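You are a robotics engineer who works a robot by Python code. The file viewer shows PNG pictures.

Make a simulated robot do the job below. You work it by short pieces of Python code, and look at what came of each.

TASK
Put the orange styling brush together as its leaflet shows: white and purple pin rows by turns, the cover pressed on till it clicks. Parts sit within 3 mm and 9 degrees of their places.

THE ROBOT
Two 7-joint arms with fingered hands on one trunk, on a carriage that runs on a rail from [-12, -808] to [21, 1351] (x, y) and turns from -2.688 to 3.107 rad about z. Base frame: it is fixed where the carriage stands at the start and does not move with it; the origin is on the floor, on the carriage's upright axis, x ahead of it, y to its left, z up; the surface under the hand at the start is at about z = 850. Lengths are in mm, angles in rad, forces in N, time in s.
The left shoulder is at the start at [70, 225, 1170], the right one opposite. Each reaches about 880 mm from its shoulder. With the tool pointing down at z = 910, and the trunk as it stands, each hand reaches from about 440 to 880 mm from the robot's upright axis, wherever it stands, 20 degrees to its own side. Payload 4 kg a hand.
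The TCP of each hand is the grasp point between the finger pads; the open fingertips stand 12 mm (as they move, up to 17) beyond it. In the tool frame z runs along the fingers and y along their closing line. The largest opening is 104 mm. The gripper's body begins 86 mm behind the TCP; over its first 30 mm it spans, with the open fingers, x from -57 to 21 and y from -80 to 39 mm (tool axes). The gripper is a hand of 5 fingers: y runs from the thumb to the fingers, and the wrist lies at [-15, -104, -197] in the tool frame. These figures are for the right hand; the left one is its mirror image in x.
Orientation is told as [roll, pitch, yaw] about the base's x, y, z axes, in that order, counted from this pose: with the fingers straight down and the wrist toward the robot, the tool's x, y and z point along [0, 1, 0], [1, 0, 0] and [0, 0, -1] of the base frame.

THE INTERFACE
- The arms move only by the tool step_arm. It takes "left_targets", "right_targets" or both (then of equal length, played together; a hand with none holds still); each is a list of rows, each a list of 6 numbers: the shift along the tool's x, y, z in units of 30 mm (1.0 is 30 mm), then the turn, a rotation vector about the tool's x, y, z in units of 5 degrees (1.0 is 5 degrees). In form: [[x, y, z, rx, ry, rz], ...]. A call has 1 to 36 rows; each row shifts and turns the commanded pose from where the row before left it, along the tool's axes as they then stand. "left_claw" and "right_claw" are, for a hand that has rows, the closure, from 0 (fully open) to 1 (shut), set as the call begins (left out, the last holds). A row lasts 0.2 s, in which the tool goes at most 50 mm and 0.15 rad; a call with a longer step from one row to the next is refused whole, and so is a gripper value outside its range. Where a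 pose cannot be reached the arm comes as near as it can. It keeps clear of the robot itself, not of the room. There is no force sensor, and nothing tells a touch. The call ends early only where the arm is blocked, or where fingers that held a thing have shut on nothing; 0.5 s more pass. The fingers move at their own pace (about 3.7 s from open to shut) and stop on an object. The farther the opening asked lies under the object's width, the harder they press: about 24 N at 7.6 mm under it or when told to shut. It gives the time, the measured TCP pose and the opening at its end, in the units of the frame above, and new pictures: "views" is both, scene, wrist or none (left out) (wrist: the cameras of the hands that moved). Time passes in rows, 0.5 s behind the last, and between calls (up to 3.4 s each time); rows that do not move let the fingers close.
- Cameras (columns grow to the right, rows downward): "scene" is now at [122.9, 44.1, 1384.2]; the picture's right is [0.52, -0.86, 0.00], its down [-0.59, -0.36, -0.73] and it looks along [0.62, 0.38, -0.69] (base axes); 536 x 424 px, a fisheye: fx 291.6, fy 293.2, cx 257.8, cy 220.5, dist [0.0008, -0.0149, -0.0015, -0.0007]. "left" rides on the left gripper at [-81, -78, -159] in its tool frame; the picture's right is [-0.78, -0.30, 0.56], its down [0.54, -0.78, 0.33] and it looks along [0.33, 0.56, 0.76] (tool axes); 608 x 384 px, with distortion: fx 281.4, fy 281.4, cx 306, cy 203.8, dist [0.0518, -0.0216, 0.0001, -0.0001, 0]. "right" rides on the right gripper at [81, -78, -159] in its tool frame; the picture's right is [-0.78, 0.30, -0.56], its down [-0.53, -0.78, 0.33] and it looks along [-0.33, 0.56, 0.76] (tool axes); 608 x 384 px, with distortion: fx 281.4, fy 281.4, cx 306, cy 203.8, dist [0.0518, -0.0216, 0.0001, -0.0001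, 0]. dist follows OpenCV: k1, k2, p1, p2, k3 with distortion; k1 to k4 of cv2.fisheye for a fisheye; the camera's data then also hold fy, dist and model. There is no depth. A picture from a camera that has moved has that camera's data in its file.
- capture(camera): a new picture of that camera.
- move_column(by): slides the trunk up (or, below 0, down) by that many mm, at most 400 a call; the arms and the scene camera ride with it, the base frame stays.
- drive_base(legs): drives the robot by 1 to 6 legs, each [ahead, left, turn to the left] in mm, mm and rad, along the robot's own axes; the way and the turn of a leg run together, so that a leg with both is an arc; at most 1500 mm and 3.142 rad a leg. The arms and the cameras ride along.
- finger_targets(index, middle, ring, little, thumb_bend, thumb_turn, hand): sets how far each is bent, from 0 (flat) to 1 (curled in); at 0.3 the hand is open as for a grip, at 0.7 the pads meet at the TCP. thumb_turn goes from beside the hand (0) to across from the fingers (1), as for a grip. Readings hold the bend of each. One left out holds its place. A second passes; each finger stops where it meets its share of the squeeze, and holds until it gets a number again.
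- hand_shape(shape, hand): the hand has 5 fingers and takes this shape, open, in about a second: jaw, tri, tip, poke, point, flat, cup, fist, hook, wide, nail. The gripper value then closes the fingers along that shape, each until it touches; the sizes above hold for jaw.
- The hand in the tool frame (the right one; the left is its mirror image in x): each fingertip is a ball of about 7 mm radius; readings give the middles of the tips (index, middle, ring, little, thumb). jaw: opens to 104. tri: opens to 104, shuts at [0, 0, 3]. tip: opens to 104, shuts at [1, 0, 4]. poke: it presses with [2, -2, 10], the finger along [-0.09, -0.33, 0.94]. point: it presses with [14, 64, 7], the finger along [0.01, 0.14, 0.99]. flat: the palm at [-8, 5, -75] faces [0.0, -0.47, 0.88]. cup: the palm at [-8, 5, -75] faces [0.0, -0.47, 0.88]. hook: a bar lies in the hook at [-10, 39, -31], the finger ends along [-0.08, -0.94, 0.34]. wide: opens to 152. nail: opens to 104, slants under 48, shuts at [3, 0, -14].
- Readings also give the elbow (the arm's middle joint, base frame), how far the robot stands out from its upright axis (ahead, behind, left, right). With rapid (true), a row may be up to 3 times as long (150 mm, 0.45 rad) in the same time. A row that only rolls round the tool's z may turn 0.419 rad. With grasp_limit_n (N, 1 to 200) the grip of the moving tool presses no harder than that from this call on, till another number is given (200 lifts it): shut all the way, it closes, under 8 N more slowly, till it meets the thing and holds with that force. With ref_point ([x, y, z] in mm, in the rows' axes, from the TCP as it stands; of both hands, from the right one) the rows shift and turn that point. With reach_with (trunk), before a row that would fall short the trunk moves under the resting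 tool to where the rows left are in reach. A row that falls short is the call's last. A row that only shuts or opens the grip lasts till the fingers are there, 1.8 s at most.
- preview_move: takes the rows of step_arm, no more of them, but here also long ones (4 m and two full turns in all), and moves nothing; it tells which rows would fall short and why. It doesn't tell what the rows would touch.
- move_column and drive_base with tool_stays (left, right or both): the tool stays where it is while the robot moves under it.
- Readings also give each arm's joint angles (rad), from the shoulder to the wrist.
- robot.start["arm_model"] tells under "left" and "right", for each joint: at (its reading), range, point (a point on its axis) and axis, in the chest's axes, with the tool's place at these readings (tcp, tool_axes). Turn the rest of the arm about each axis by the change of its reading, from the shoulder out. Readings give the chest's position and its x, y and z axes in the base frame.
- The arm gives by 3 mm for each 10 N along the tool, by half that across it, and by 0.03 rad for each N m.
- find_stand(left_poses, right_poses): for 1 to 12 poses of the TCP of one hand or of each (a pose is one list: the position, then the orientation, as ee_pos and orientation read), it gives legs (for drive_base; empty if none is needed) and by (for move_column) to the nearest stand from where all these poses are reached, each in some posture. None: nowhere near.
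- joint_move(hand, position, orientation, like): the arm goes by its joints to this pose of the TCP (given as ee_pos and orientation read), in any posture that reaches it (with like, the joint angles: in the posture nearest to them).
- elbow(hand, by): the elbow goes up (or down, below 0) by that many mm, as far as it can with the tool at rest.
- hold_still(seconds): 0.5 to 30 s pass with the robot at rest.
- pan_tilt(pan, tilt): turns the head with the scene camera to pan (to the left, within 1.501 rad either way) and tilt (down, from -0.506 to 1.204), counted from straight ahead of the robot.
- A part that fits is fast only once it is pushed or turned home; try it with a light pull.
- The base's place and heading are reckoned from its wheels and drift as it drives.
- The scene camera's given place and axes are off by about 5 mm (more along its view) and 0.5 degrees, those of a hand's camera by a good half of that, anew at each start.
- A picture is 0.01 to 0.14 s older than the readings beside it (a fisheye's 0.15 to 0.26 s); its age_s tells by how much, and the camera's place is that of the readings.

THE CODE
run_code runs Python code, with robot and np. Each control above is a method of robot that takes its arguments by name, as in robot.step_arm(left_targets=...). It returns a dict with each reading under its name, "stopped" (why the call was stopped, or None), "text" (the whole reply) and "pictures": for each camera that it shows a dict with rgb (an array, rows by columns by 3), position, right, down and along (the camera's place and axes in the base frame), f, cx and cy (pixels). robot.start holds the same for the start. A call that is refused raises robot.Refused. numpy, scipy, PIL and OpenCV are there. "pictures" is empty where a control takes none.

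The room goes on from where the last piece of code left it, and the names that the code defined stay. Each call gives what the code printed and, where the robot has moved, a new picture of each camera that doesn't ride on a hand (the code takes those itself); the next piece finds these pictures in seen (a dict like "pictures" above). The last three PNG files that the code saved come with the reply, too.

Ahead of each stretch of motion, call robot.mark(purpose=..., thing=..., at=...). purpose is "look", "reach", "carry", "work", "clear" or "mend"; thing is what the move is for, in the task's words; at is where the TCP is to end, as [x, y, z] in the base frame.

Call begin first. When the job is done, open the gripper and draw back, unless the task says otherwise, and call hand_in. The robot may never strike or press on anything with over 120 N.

Request:
begin()

```text
The code runs in /workdir/runs/start0.
clock: 0.0
left_ee_pos: [414.6, 467.3, 1087.3]
left_orientation: [0.0, -0.001, 0.001]
left_finger_gap: 103.4
left_shape: jaw
left_bend: [0.3, 0.3, 0.3, 0.3, 0.3, 0.97]
left_fingertips: [[-6.7, 57.6, 2.6], [10.9, 58.8, 4.9], [28.3, 60.6, -0.2], [42.9, 57.7, -19.5], [-0.4, -58.9, 3.1]]
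left_joint angles: [-0.037, 1.236, 0.703, 2.075, 1.342, -1.689, 0.276]
left_elbow: [82.9, 552.2, 1069.3]
right_ee_pos: [512.7, 90.3, 1069.5]
right_orientation: [-0.001, -0.001, 0.001]
right_finger_gap: 103.6
right_shape: jaw
right_bend: [0.3, 0.3, 0.3, 0.3, 0.3, 0.97]
right_fingertips: [[6.2, 58.6, 3.4], [-10.7, 58.8, 3.5], [-27.2, 58.3, 0.0], [-42.5, 57.1, -18.5], [-0.1, -59.1, 2.1]]
right_joint angles: [1.635, 0.093, -1.351, 1.712, -2.135, 1.78, -1.648]
right_elbow: [409.0, -236.3, 1196.8]
trunk travel left (down, up): [-665.0, 275.0]
robot x, y, heading: [-2.4, -1.3, 0.0]
stands out: [589.0, 228.0, 1573.0, 1030.0]
chest position: [-1.8, -0.8, 1170.0]
chest axes: [[1.0, 0.0, 0.0], [0.0, 1.0, 0.0], [0.0, 0.0, 1.0]]
head pan, tilt: [0.545, 0.757]
at 0 s; pictures: scene
```

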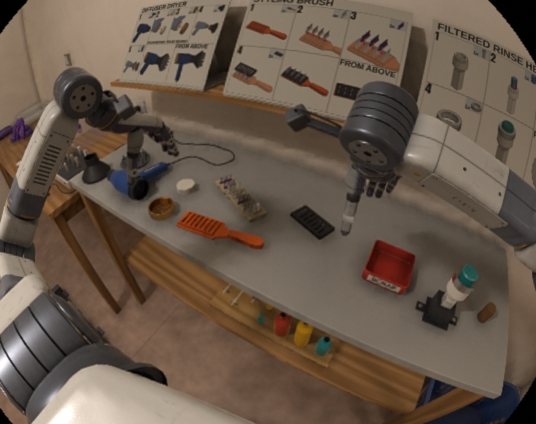

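```python
import numpy as np, cv2
from PIL import Image
print(robot.start.keys())
print(robot.start['arm_model'])
def save(pic,name,scale=2,crop=None):
    im=Image.fromarray(np.asarray(pic['rgb']).astype(np.uint8))
    if crop: im=im.crop(crop)
    im=im.resize((int(im.width*scale),int(im.height*scale)),Image.BICUBIC)
    im.save(name)
P0={}
for c in ['scene','left','right']:
    r=robot.capture(camera=c)
    P0[c]=r['pictures'][c]
    print({k:v for k,v in P0[c].items() if k!='rgb'})
    save(P0[c],c+'.png',2.5)
print(r['text'])
```

```text
dict_keys(['stopped', 'text', 'clock', 'left_ee_pos', 'left_orientation', 'left_finger_gap', 'left_shape', 'left_bend', 'left_fingertips', 'left_joint angles', 'left_elbow', 'right_ee_pos', 'right_orientation', 'right_finger_gap', 'right_shape', 'right_bend', 'right_fingertips', 'right_joint angles', 'right_elbow', 'trunk travel left (down, up)', 'robot x, y, heading', 'stands out', 'chest position', 'chest axes', 'head pan, tilt', 'pictures', 'arm_model'])
{'left': {'at': [-0.03683, 1.23569, 0.70389, 2.07572, 1.34146, -1.68878, 0.27559], 'range': [[-1.15192, 2.96706], [-0.40143, 2.56563], [-2.56563, 2.56563], [0.03491, 2.51327], [-2.86234, 2.86234], [-2.00713, 2.00713], [-3.00197, 3.00197]], 'point': [[70.0, 155.0, 0.0], [70.0, 225.0, 0.0], [68.7, 321.3, -33.5], [81.6, 550.3, -100.1], [159.8, 541.2, -31.7], [310.4, 482.4, 113.9], [343.5, 482.3, 70.0]], 'axis': [[0.0, -1.0, 0.0], [0.9993, 0.0, -0.0367], [0.0121, -0.9444, 0.3286], [0.6204, -0.2507, -0.7432], [-0.6922, 0.2705, -0.6691], [-0.2181, -0.9622, -0.1634], [-0.6017, 0.0007, 0.7987]], 'slides': [False, False, False, False, False, False, False], 'tcp': [414.9, 467.2, -83.3], 'tool_axes': [[0.0008, 1.0, -0.0003], [1.0, -0.0008, -0.0001], [-0.0001, -0.0003, -1.0]]}, 'right': {'at':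 [1.63607, 0.0932, -1.35106, 1.71287, -2.13384, 1.78093, -1.64794], 'range': [[-1.15192, 2.96706], [-0.40143, 2.56563], [-2.56563, 2.56563], [0.03491, 2.51327], [-2.86234, 2.86234], [-2.00713, 2.00713], [-3.00197, 3.00197]], 'point': [[70.0, -155.0, 0.0], [70.0, -225.0, 0.0], [171.3, -234.5, 6.6], [409.3, -237.2, 26.5], [422.5, -136.5, 50.1], [408.4, 75.7, 96.3], [441.5, 75.7, 52.4]], 'axis': [[0.0, -1.0, 0.0], [0.0652, 0.0, -0.9979], [0.9935, -0.0932, 0.0649], [-0.0839, -0.217, 0.9726], [-0.065, 0.9751, 0.212], [-0.7961, 0.0774, -0.6002], [0.602, -0.0002, -0.7985]], 'slides': [False, False, False, False, False, False, False], 'tcp': [512.9, 90.7, -101.0], 'tool_axes': [[0.0004, 1.0, 0.0001], [1.0, -0.0004, 0.0002], [0.0002, 0.0001, -1.0]]}}
{'position': array([ 122.9,   44.1, 1384.2]), 'right': array([ 0.5177, -0.8555,  0.    ]), 'down': array([-0.5877, -0.3556, -0.7267]), 'along': array([ 0.6218,  0.3763, -0.6869]), 'f': 291.6, 'cx': 257.8, 'cy': 220.5, 'fy': 293.2, 'dist': array([ 0.0008, -0.0149, -0.0015, -0.0007]), 'model': 'fisheye', 'age_s': 0.212}
{'position': array([ 336.2,  386. , 1246.1]), 'right': array([-0.2951, -0.7764, -0.5569]), 'down': array([-0.7771,  0.5341, -0.3327]), 'along': array([ 0.5559,  0.3346, -0.761 ]), 'f': 281.4, 'cx': 306.0, 'cy': 203.8, 'fy': 281.4, 'dist': array([ 0.0518, -0.0216,  0.0001, -0.0001,  0.    ]), 'model': 'radial', 'age_s': 0.047}
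{'position': array([ 433.7,  171.2, 1229.9]), 'right': array([ 0.2962, -0.7758,  0.557 ]), 'down': array([-0.7765, -0.5353, -0.3325]), 'along': array([ 0.5562, -0.3341, -0.761 ]), 'f': 281.4, 'cx': 306.0, 'cy': 203.8, 'fy': 281.4, 'dist': array([ 0.0518, -0.0216,  0.0001, -0.0001,  0.    ]), 'model': 'radial', 'age_s': 0.038}
taken
at 0 s; pictures: scene.png, left.png, right.png
```

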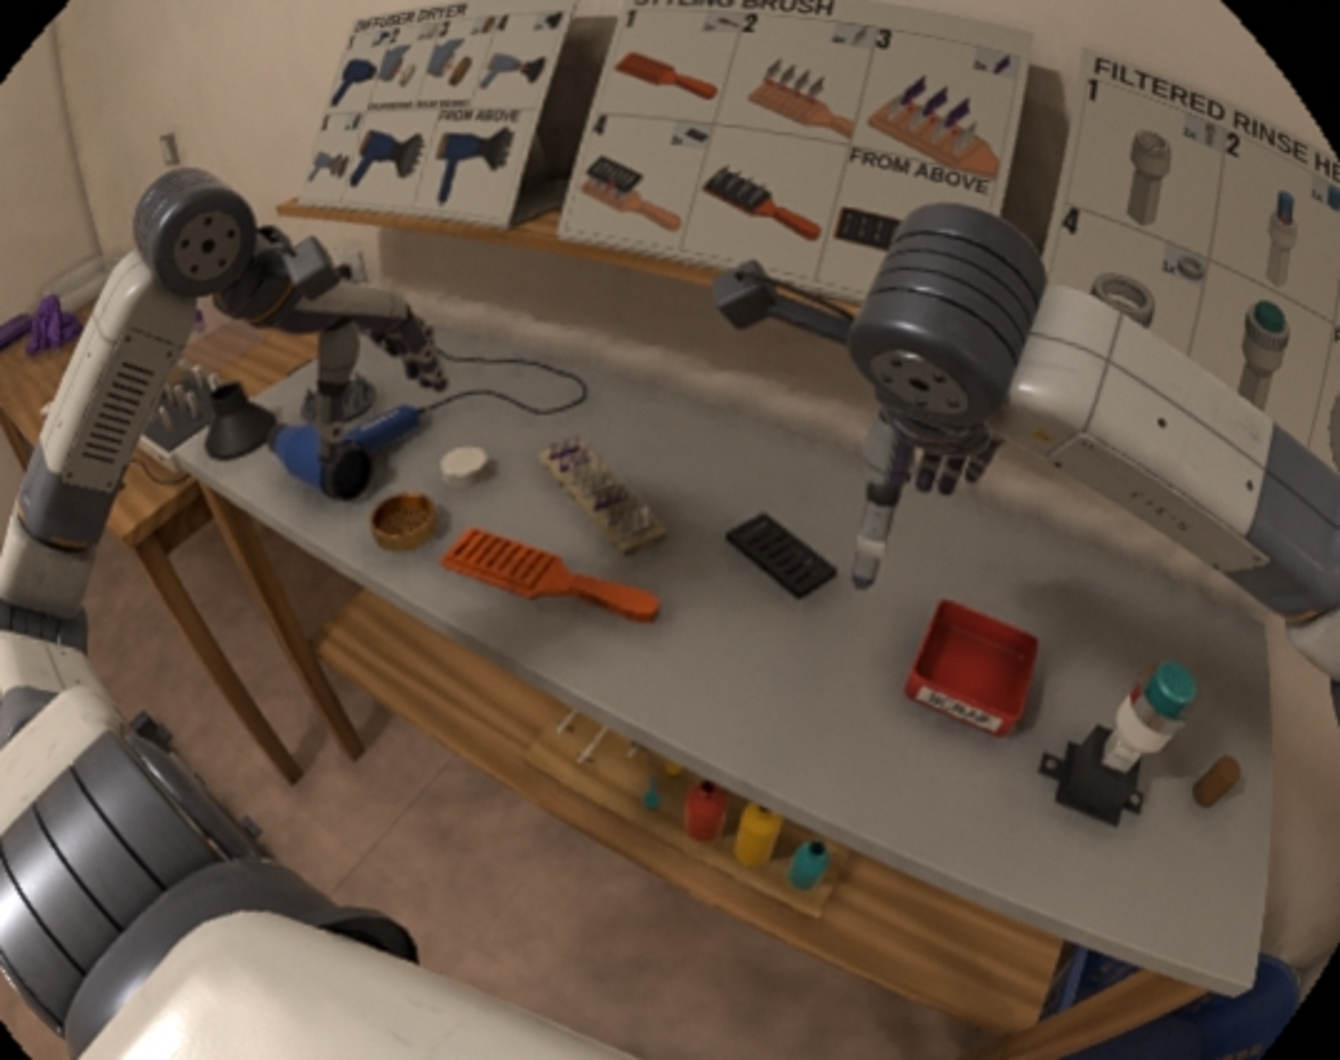

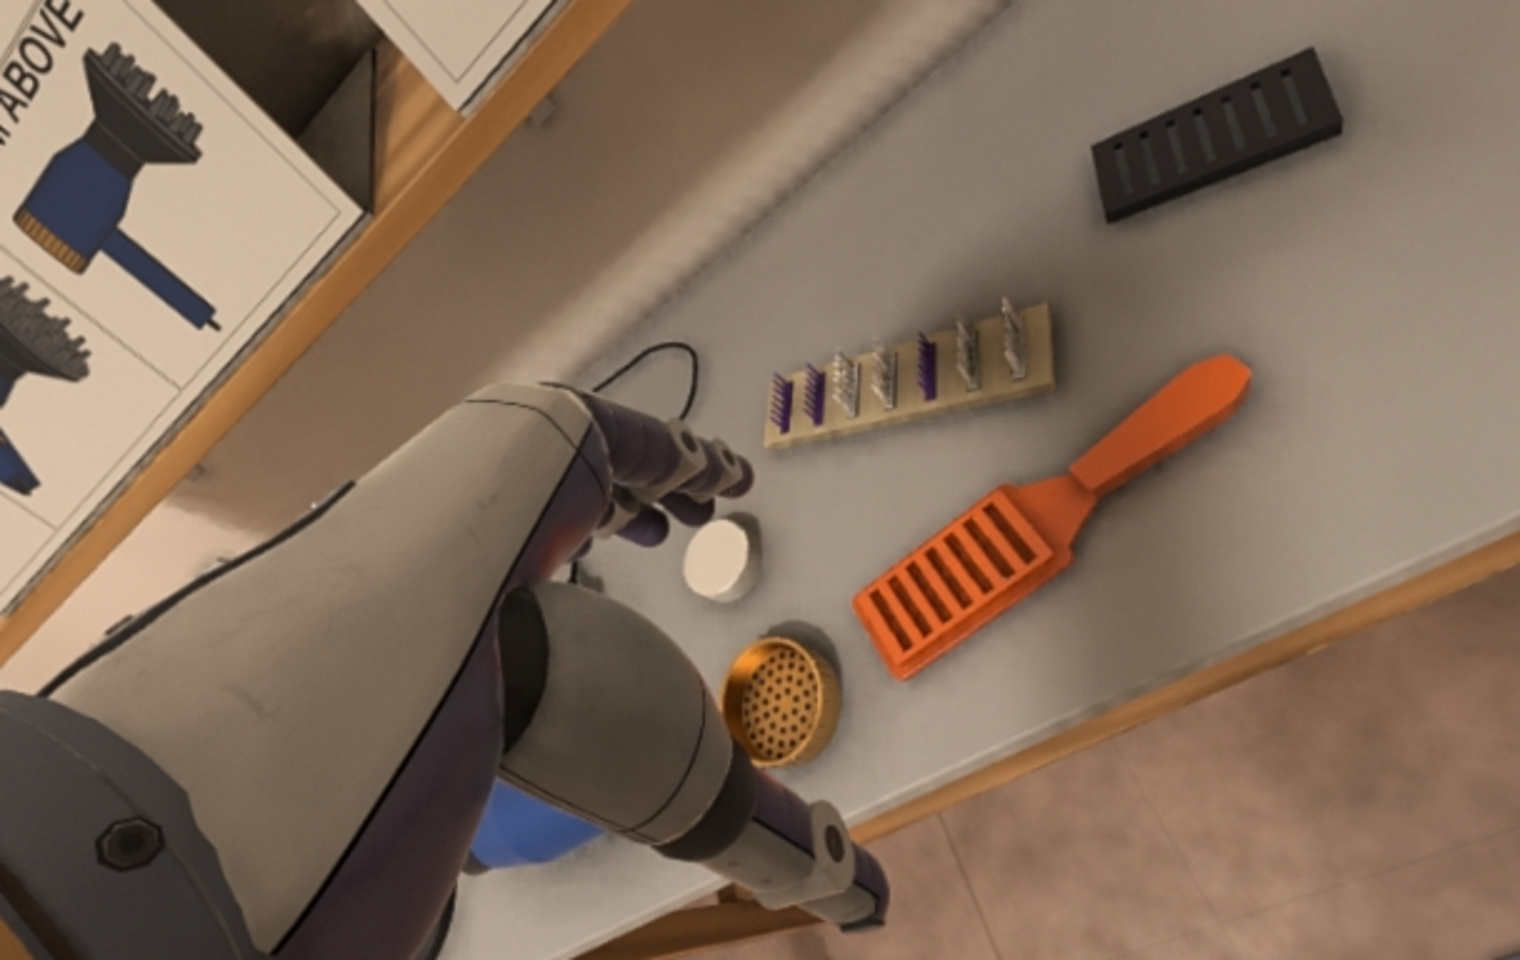

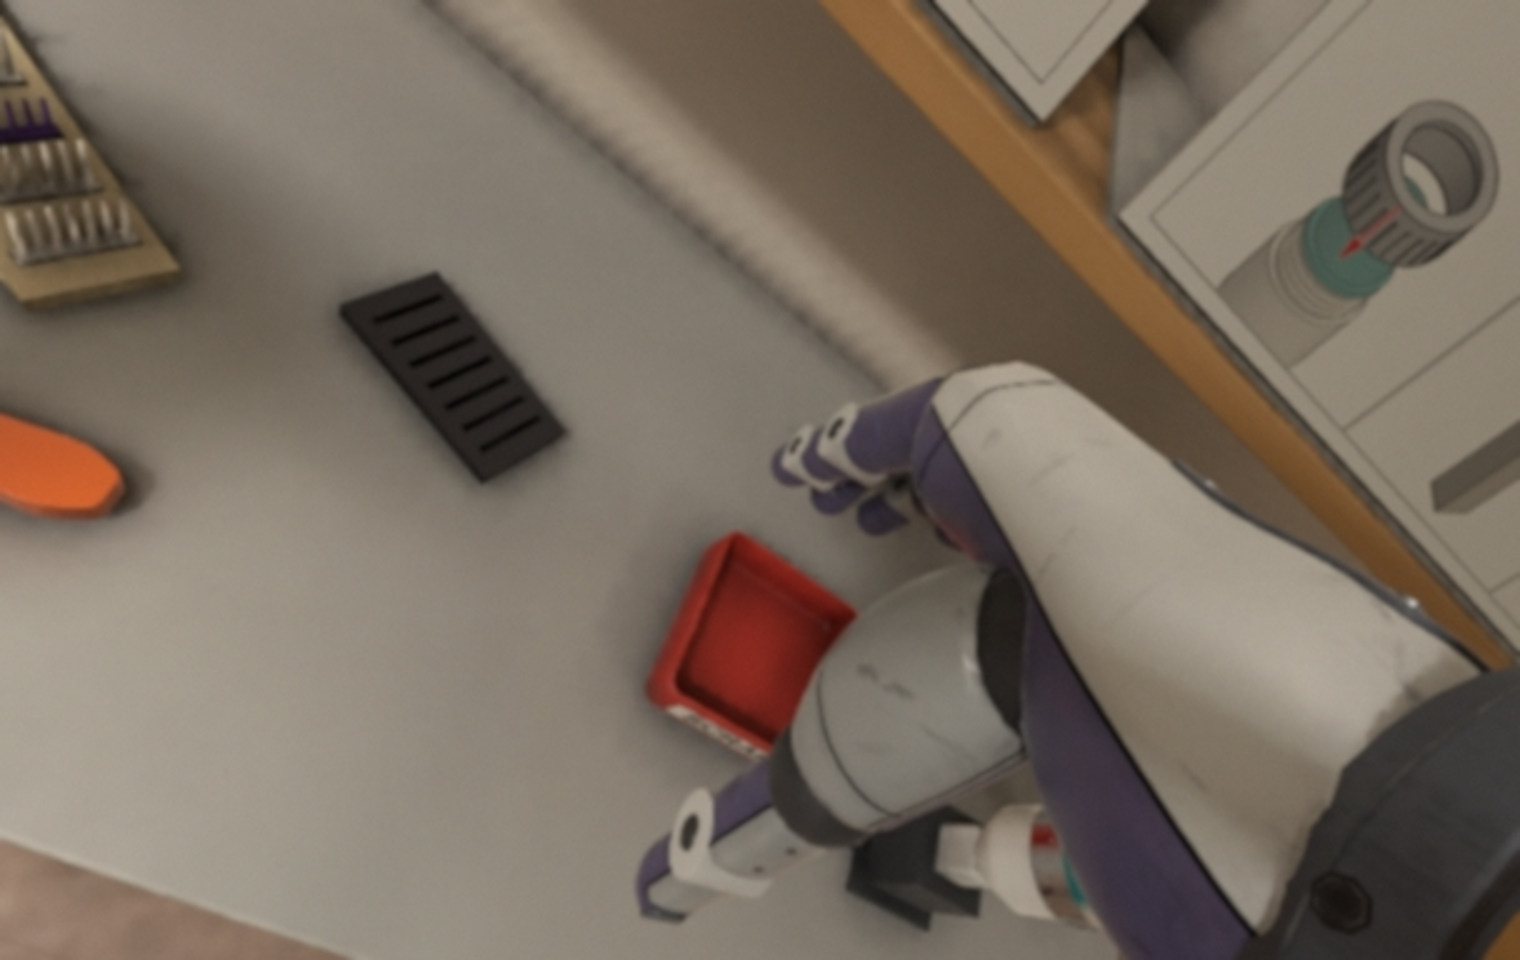

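```python
def cap(c,n=6):
    ps=[robot.capture(camera=c)['pictures'][c] for _ in range(n)]
    p=dict(ps[-1]); p['rgb']=np.mean([np.asarray(q['rgb']).astype(float) for q in ps],0)
    p['sd']=np.std([np.asarray(q['rgb']).astype(float) for q in ps],0).mean()
    return p
for c in ['scene','left','right']:
    P0[c]=cap(c); print(P0[c]['sd'])
save(P0['scene'],'a.png',7,(215,0,425,130))
save(P0['left'],'b.png',9,(295,105,435,190))
save(P0['left'],'c.png',8,(330,130,510,280))
```

```text
0.6591987258063808
5.611527391634433
4.50015665592223
at 0 s; pictures: a.png, b.png, c.png
```

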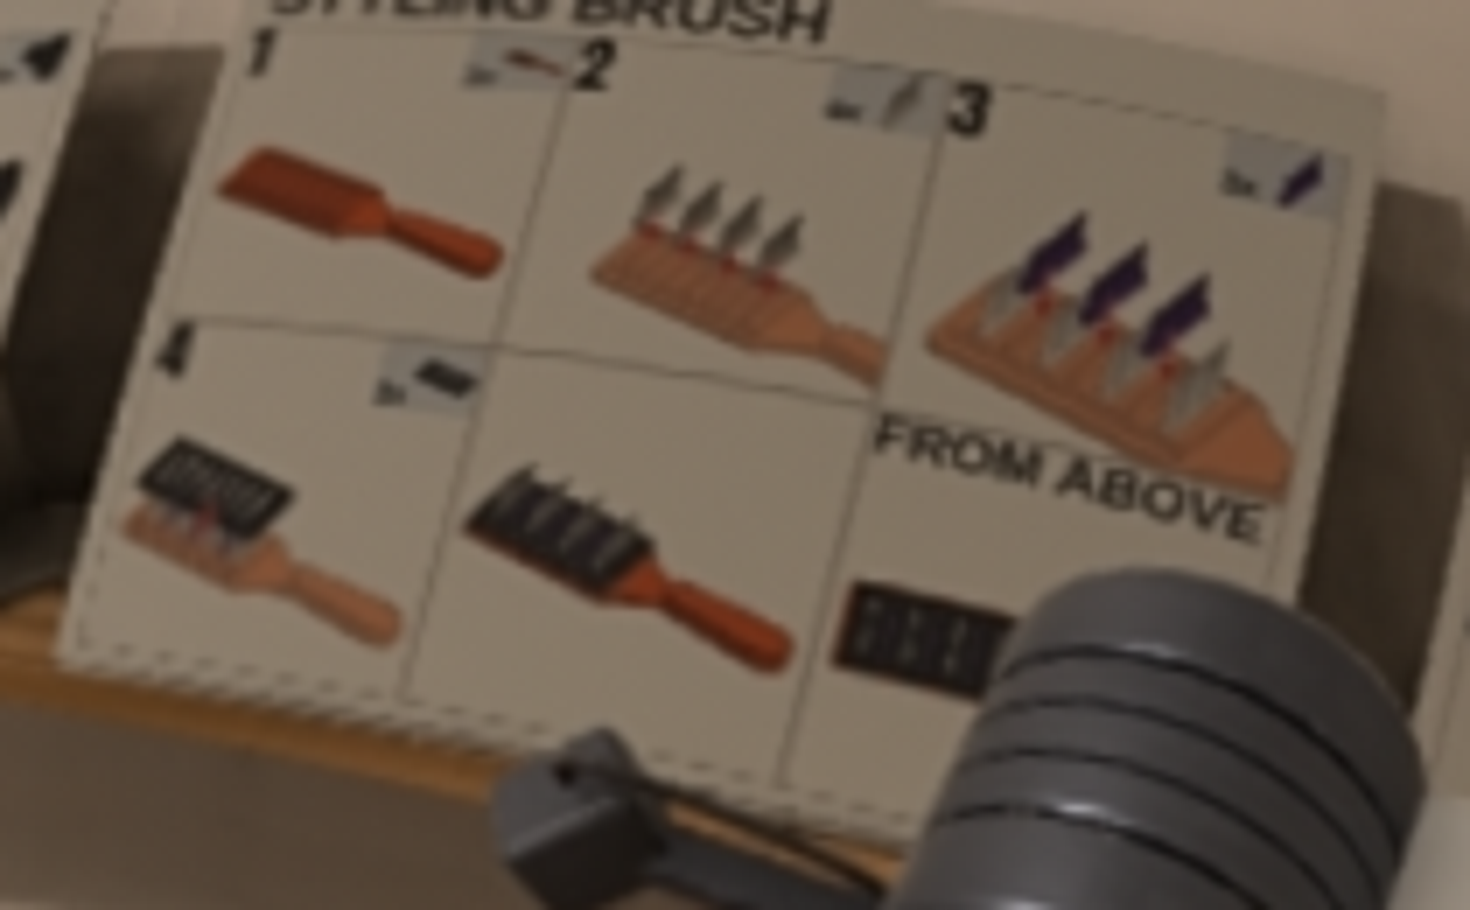

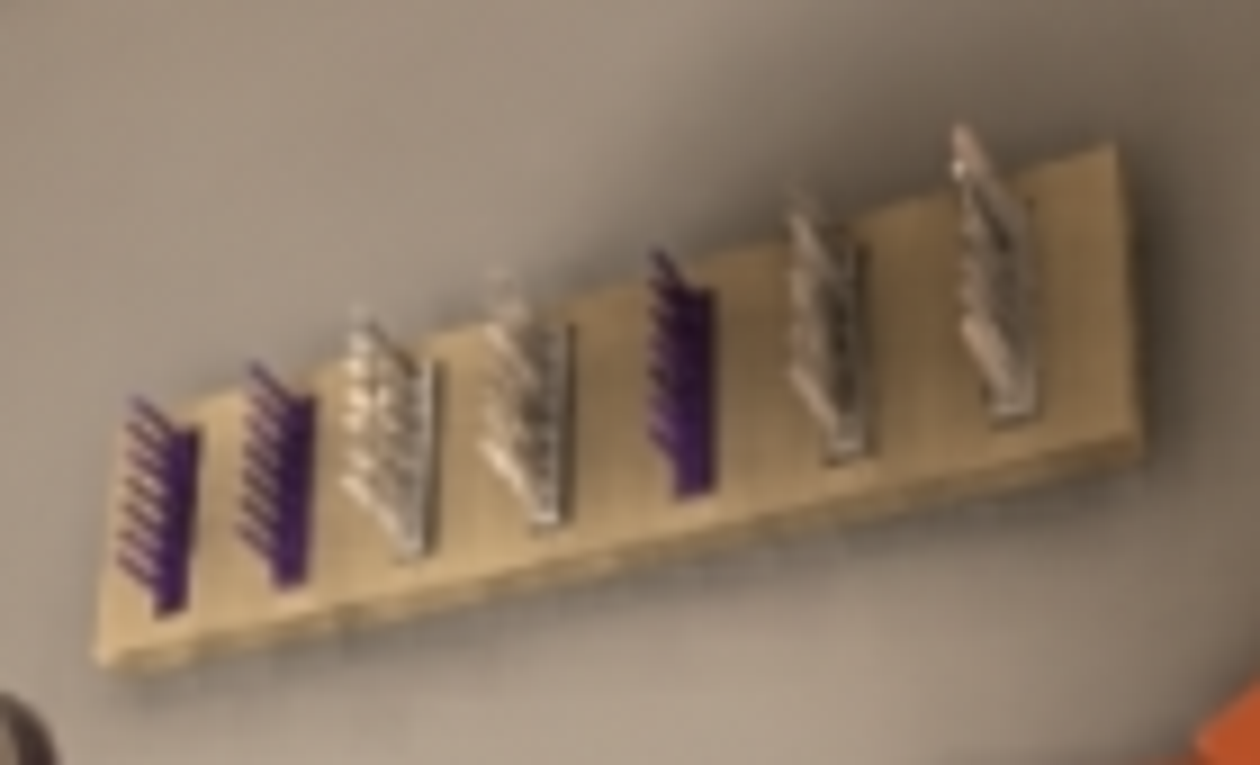

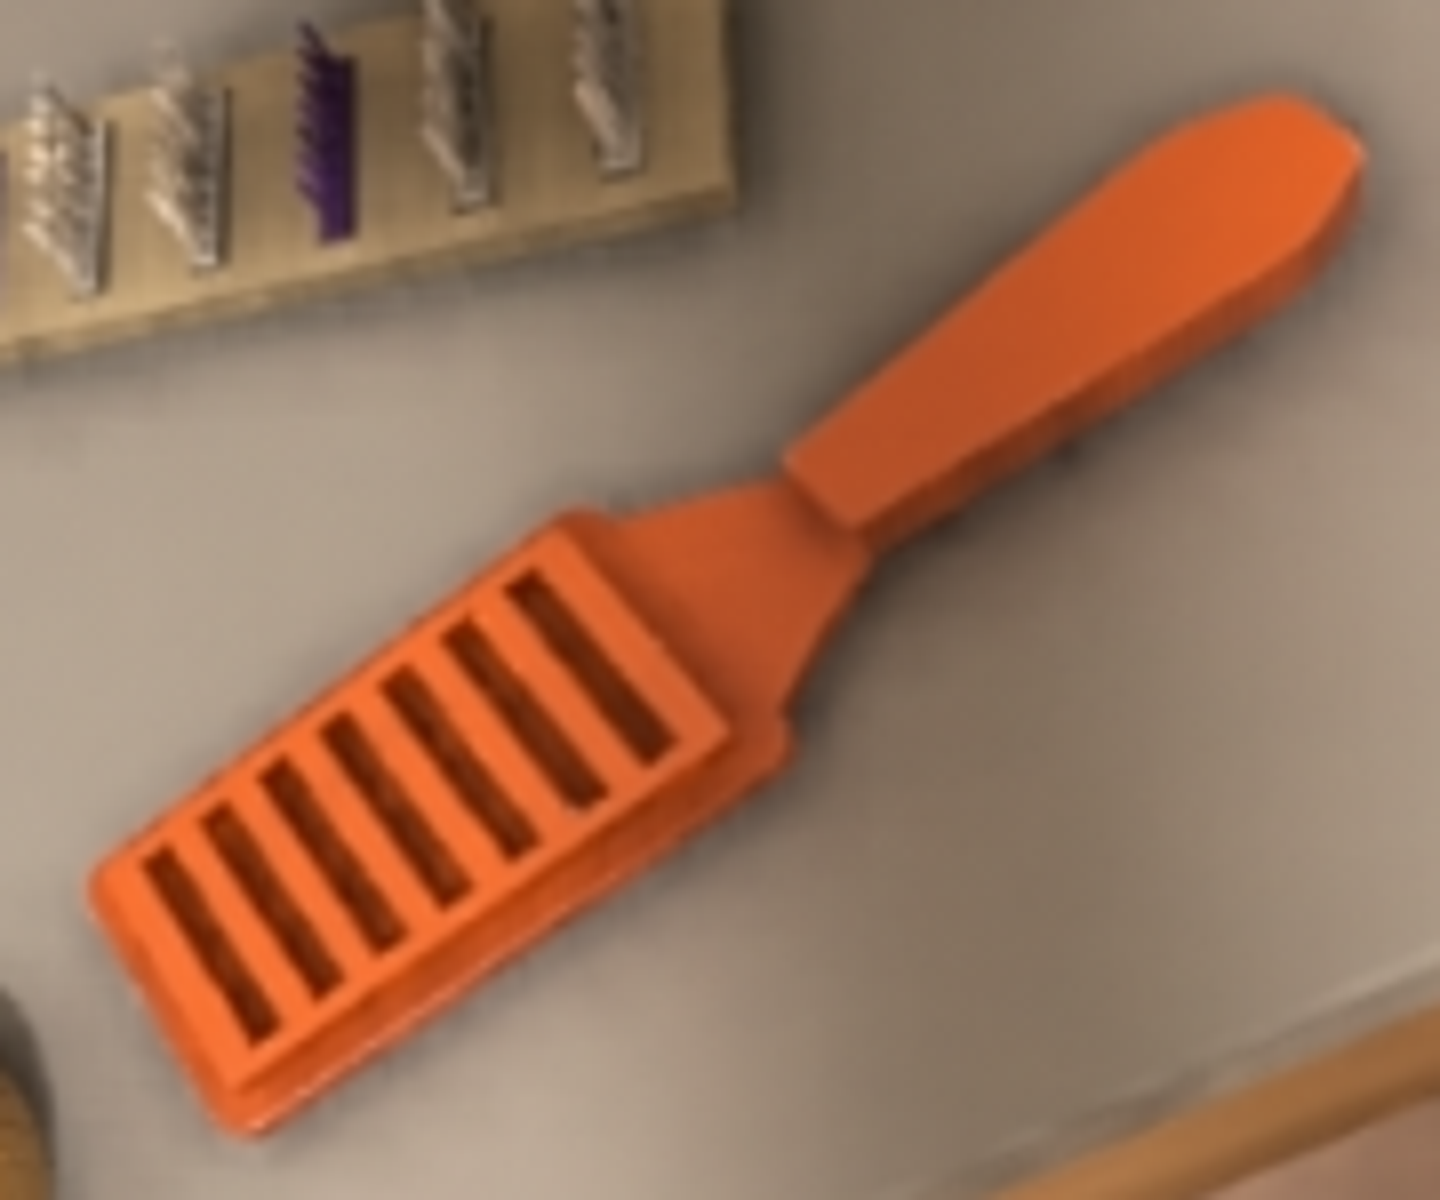

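```python
from scipy.spatial.transform import Rotation as Rot
from scipy.optimize import least_squares
from PIL import ImageDraw
def camR(p):
    M=np.array([p['right'],p['down'],p['along']],float)
    u,s,vt=np.linalg.svd(M); return u@vt
def Kof(p): return np.array([[p['f'],0,p['cx']],[0,p.get('fy',p['f']),p['cy']],[0,0,1.]])
def proj(p,X):
    X=np.asarray(X,float); sh=X.shape[:-1]
    Xc=(X.reshape(-1,3)-p['position'])@camR(p).T
    x=Xc[:,0]/Xc[:,2]; y=Xc[:,1]/Xc[:,2]; d=p['dist']
    r2=x*x+y*y
    if p['model']=='fisheye':
        r=np.sqrt(r2)+1e-12; th=np.arctan(r)
        s=th*(1+d[0]*th**2+d[1]*th**4+d[2]*th**6+d[3]*th**8)/r
        xd,yd=x*s,y*s
    else:
        r2c=np.minimum(r2,2.5)
        s=1+d[0]*r2c+d[1]*r2c**2+d[4]*r2c**3
        xd=x*s+2*d[2]*x*y+d[3]*(r2+2*x*x); yd=y*s+d[2]*(r2+2*y*y)+2*d[3]*x*y
    return np.stack([p['f']*xd+p['cx'],p['fy']*yd+p['cy']],-1).reshape(sh+(2,))
def ray(p,uv):
    uv=np.asarray(uv,float).reshape(-1,1,2)
    if p['model']=='fisheye': n=cv2.fisheye.undistortPoints(uv,Kof(p),np.array(p['dist'],float))
    else: n=cv2.undistortPointsIter(uv,Kof(p),np.array(p['dist'],float),None,None,(3,50,1e-9))
    n=n.reshape(-1,2); d=np.c_[n,np.ones(len(n))]@camR(p)
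    return d/np.linalg.norm(d,axis=1,keepdims=True)
def onz(p,uv,z):
    d=ray(p,uv); t=(z-p['position'][2])/d[:,2]
    return p['position']+d*t[:,None]
def tri(obs):
    A=np.zeros((3,3));b=np.zeros(3)
    for p,uv in obs:
        d=ray(p,uv)[0]; M=np.eye(3)-np.outer(d,d); A+=M;b+=M@p['position']
    X=np.linalg.solve(A,b)
    return X,[np.round(proj(p,X)-uv,2) for p,uv in obs]
def top(p,z,x0,x1,y0,y1,s=3,grid=50,gain=1):
    xs=x1-np.arange(int((x1-x0)*s))/s; ys=y1-np.arange(int((y1-y0)*s))/s
    X,Y=np.meshgrid(xs,ys,indexing='ij')
    uv=proj(p,np.stack([X,Y,np.full_like(X,z)],-1)).astype(np.float32)
    im=cv2.remap(np.asarray(p['rgb']).astype(np.float32),uv[...,0],uv[...,1],cv2.INTER_CUBIC)
    im=Image.fromarray(np.clip(im*gain,0,255).astype(np.uint8)); d=ImageDraw.Draw(im)
    if grid:
        for x in range(int(np.ceil(x0/grid))*grid,int(x1),grid):
            d.text((2,(x1-x)*s),str(x),fill=(255,255,0))
            for y in range(int(np.ceil(y0/grid))*grid,int(y1),grid):
                u,v=(y1-y)*s,(x1-x)*s
                d.line([u-4,v,u+4,v],fill=(0,255,255)); d.line([u,v-4,u,v+4],fill=(0,255,255))
        for y in range(int(np.ceil(y0/grid))*grid,int(y1),grid): d.text(((y1-y)*s,2),str(y),fill=(255,255,0))
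    return im
np.set_printoptions(precision=2,suppress=True,linewidth=160)
for c in P0: top(P0[c],860,400,850,150,650,2.5).save(c+'.png')
```

```text
at 0 s; pictures: scene.png, left.png, right.png
```

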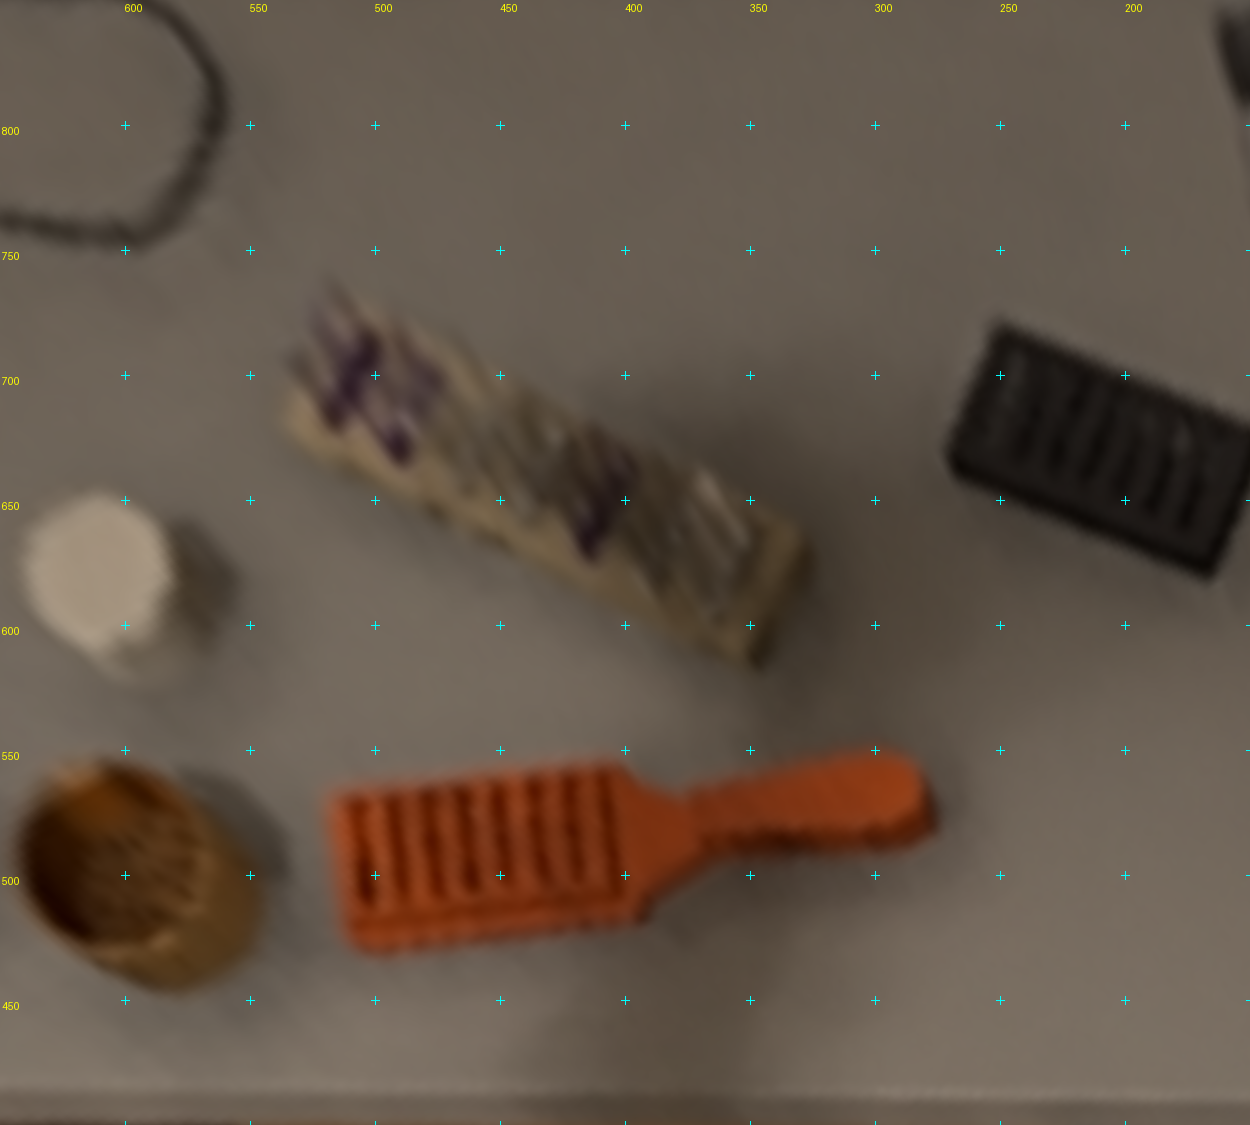

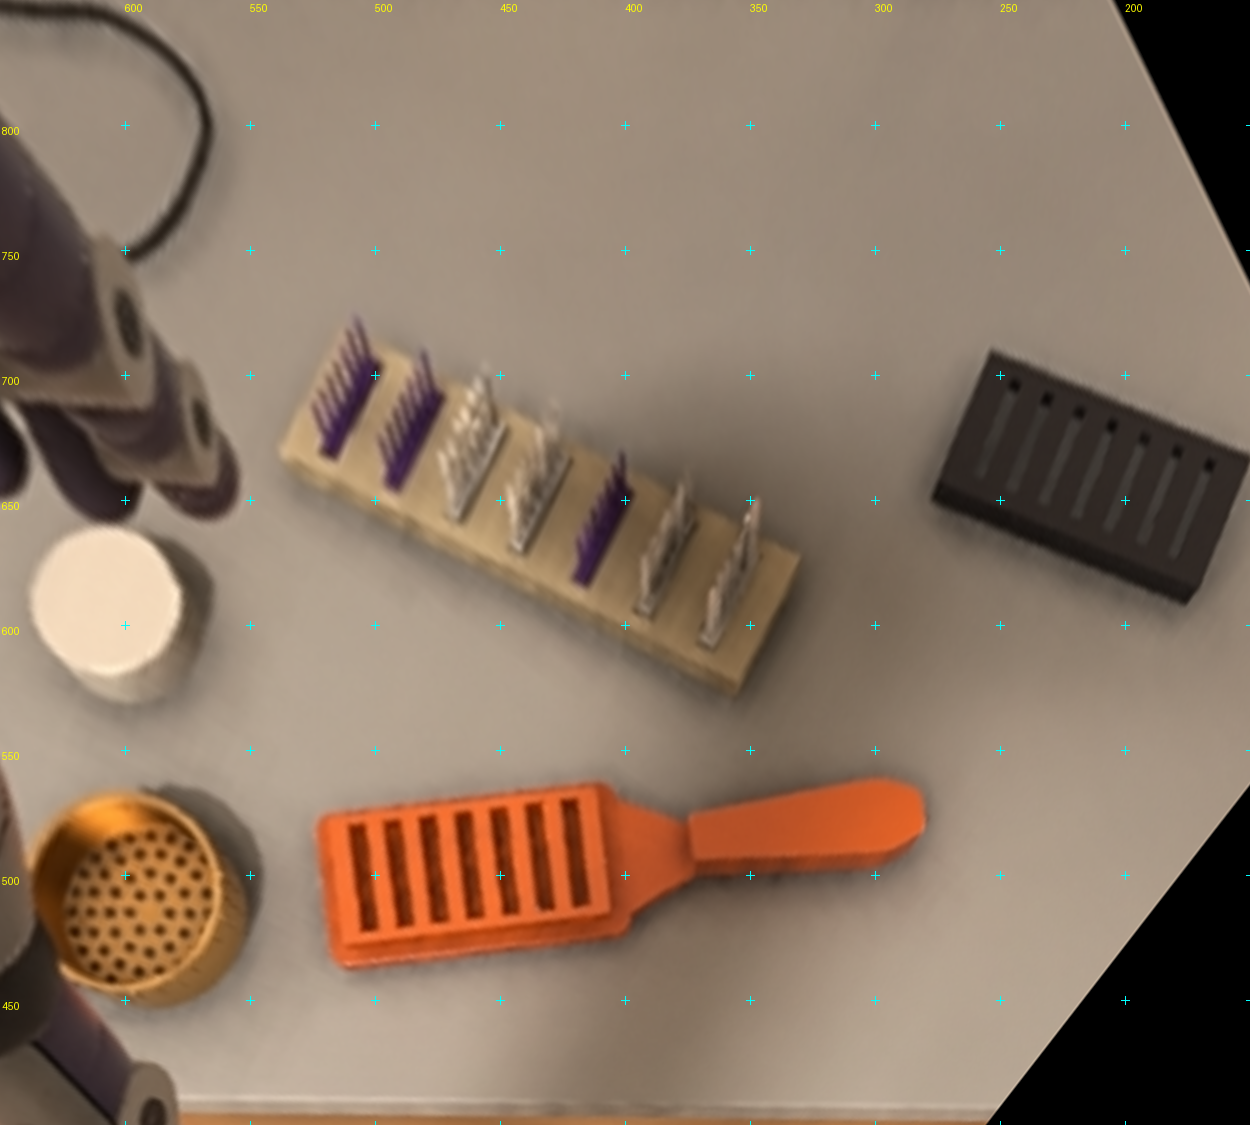

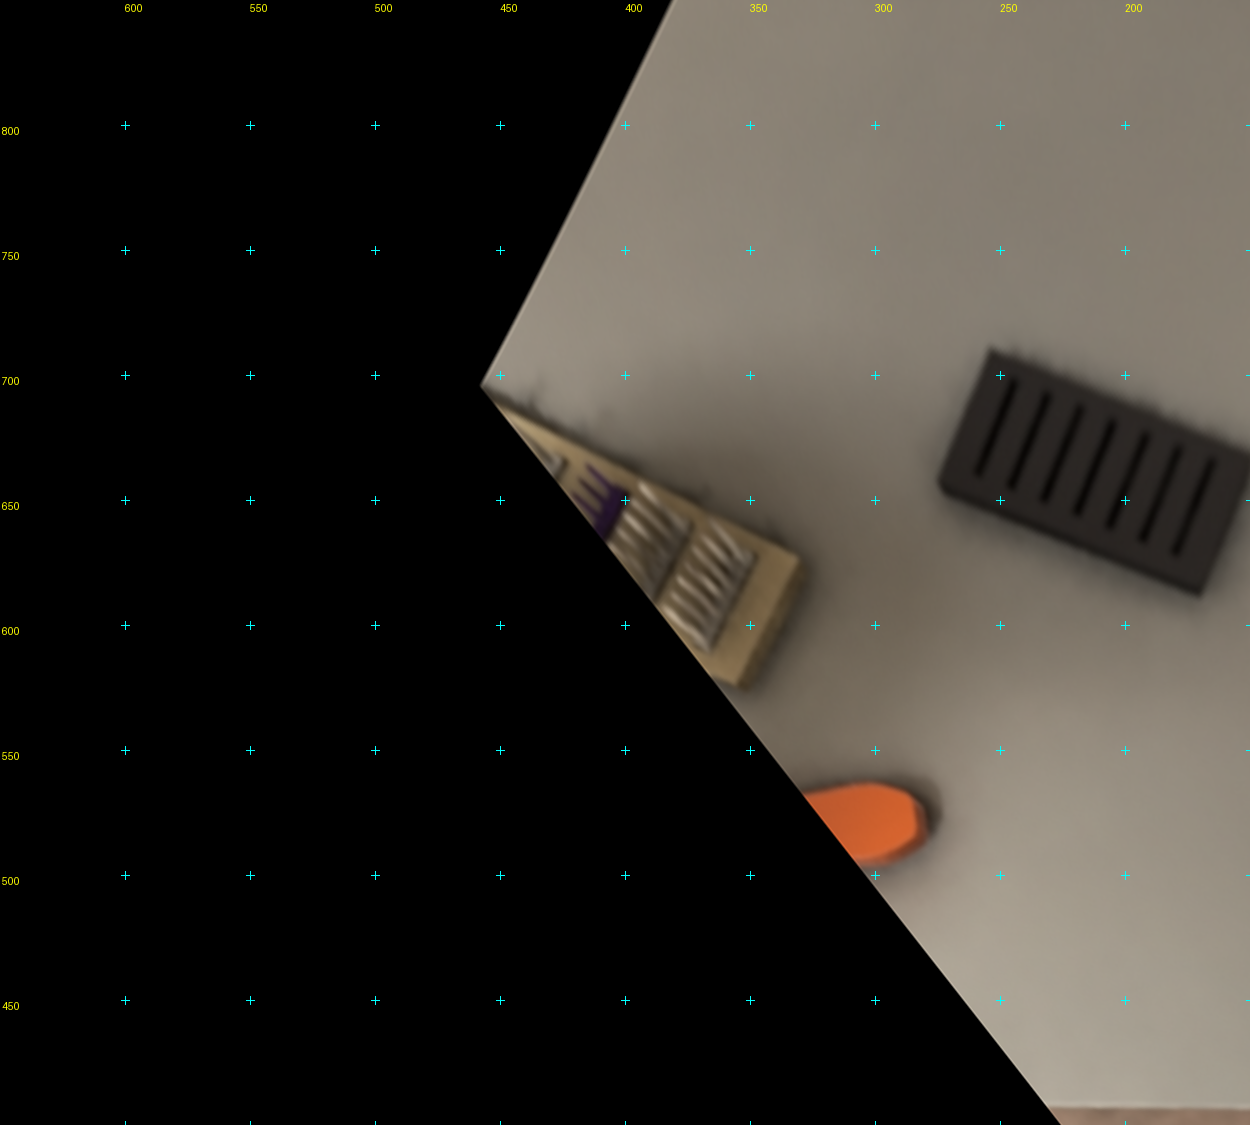

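```python
top(P0['left'],860,560,740,320,550,6,grid=20).save('a.png')
top(P0['left'],865,450,550,390,535,10,grid=10).save('b.png')
save(P0['right'],'c.png',12,(0,20,90,130))
```

```text
at 0 s; pictures: a.png, b.png, c.png
```

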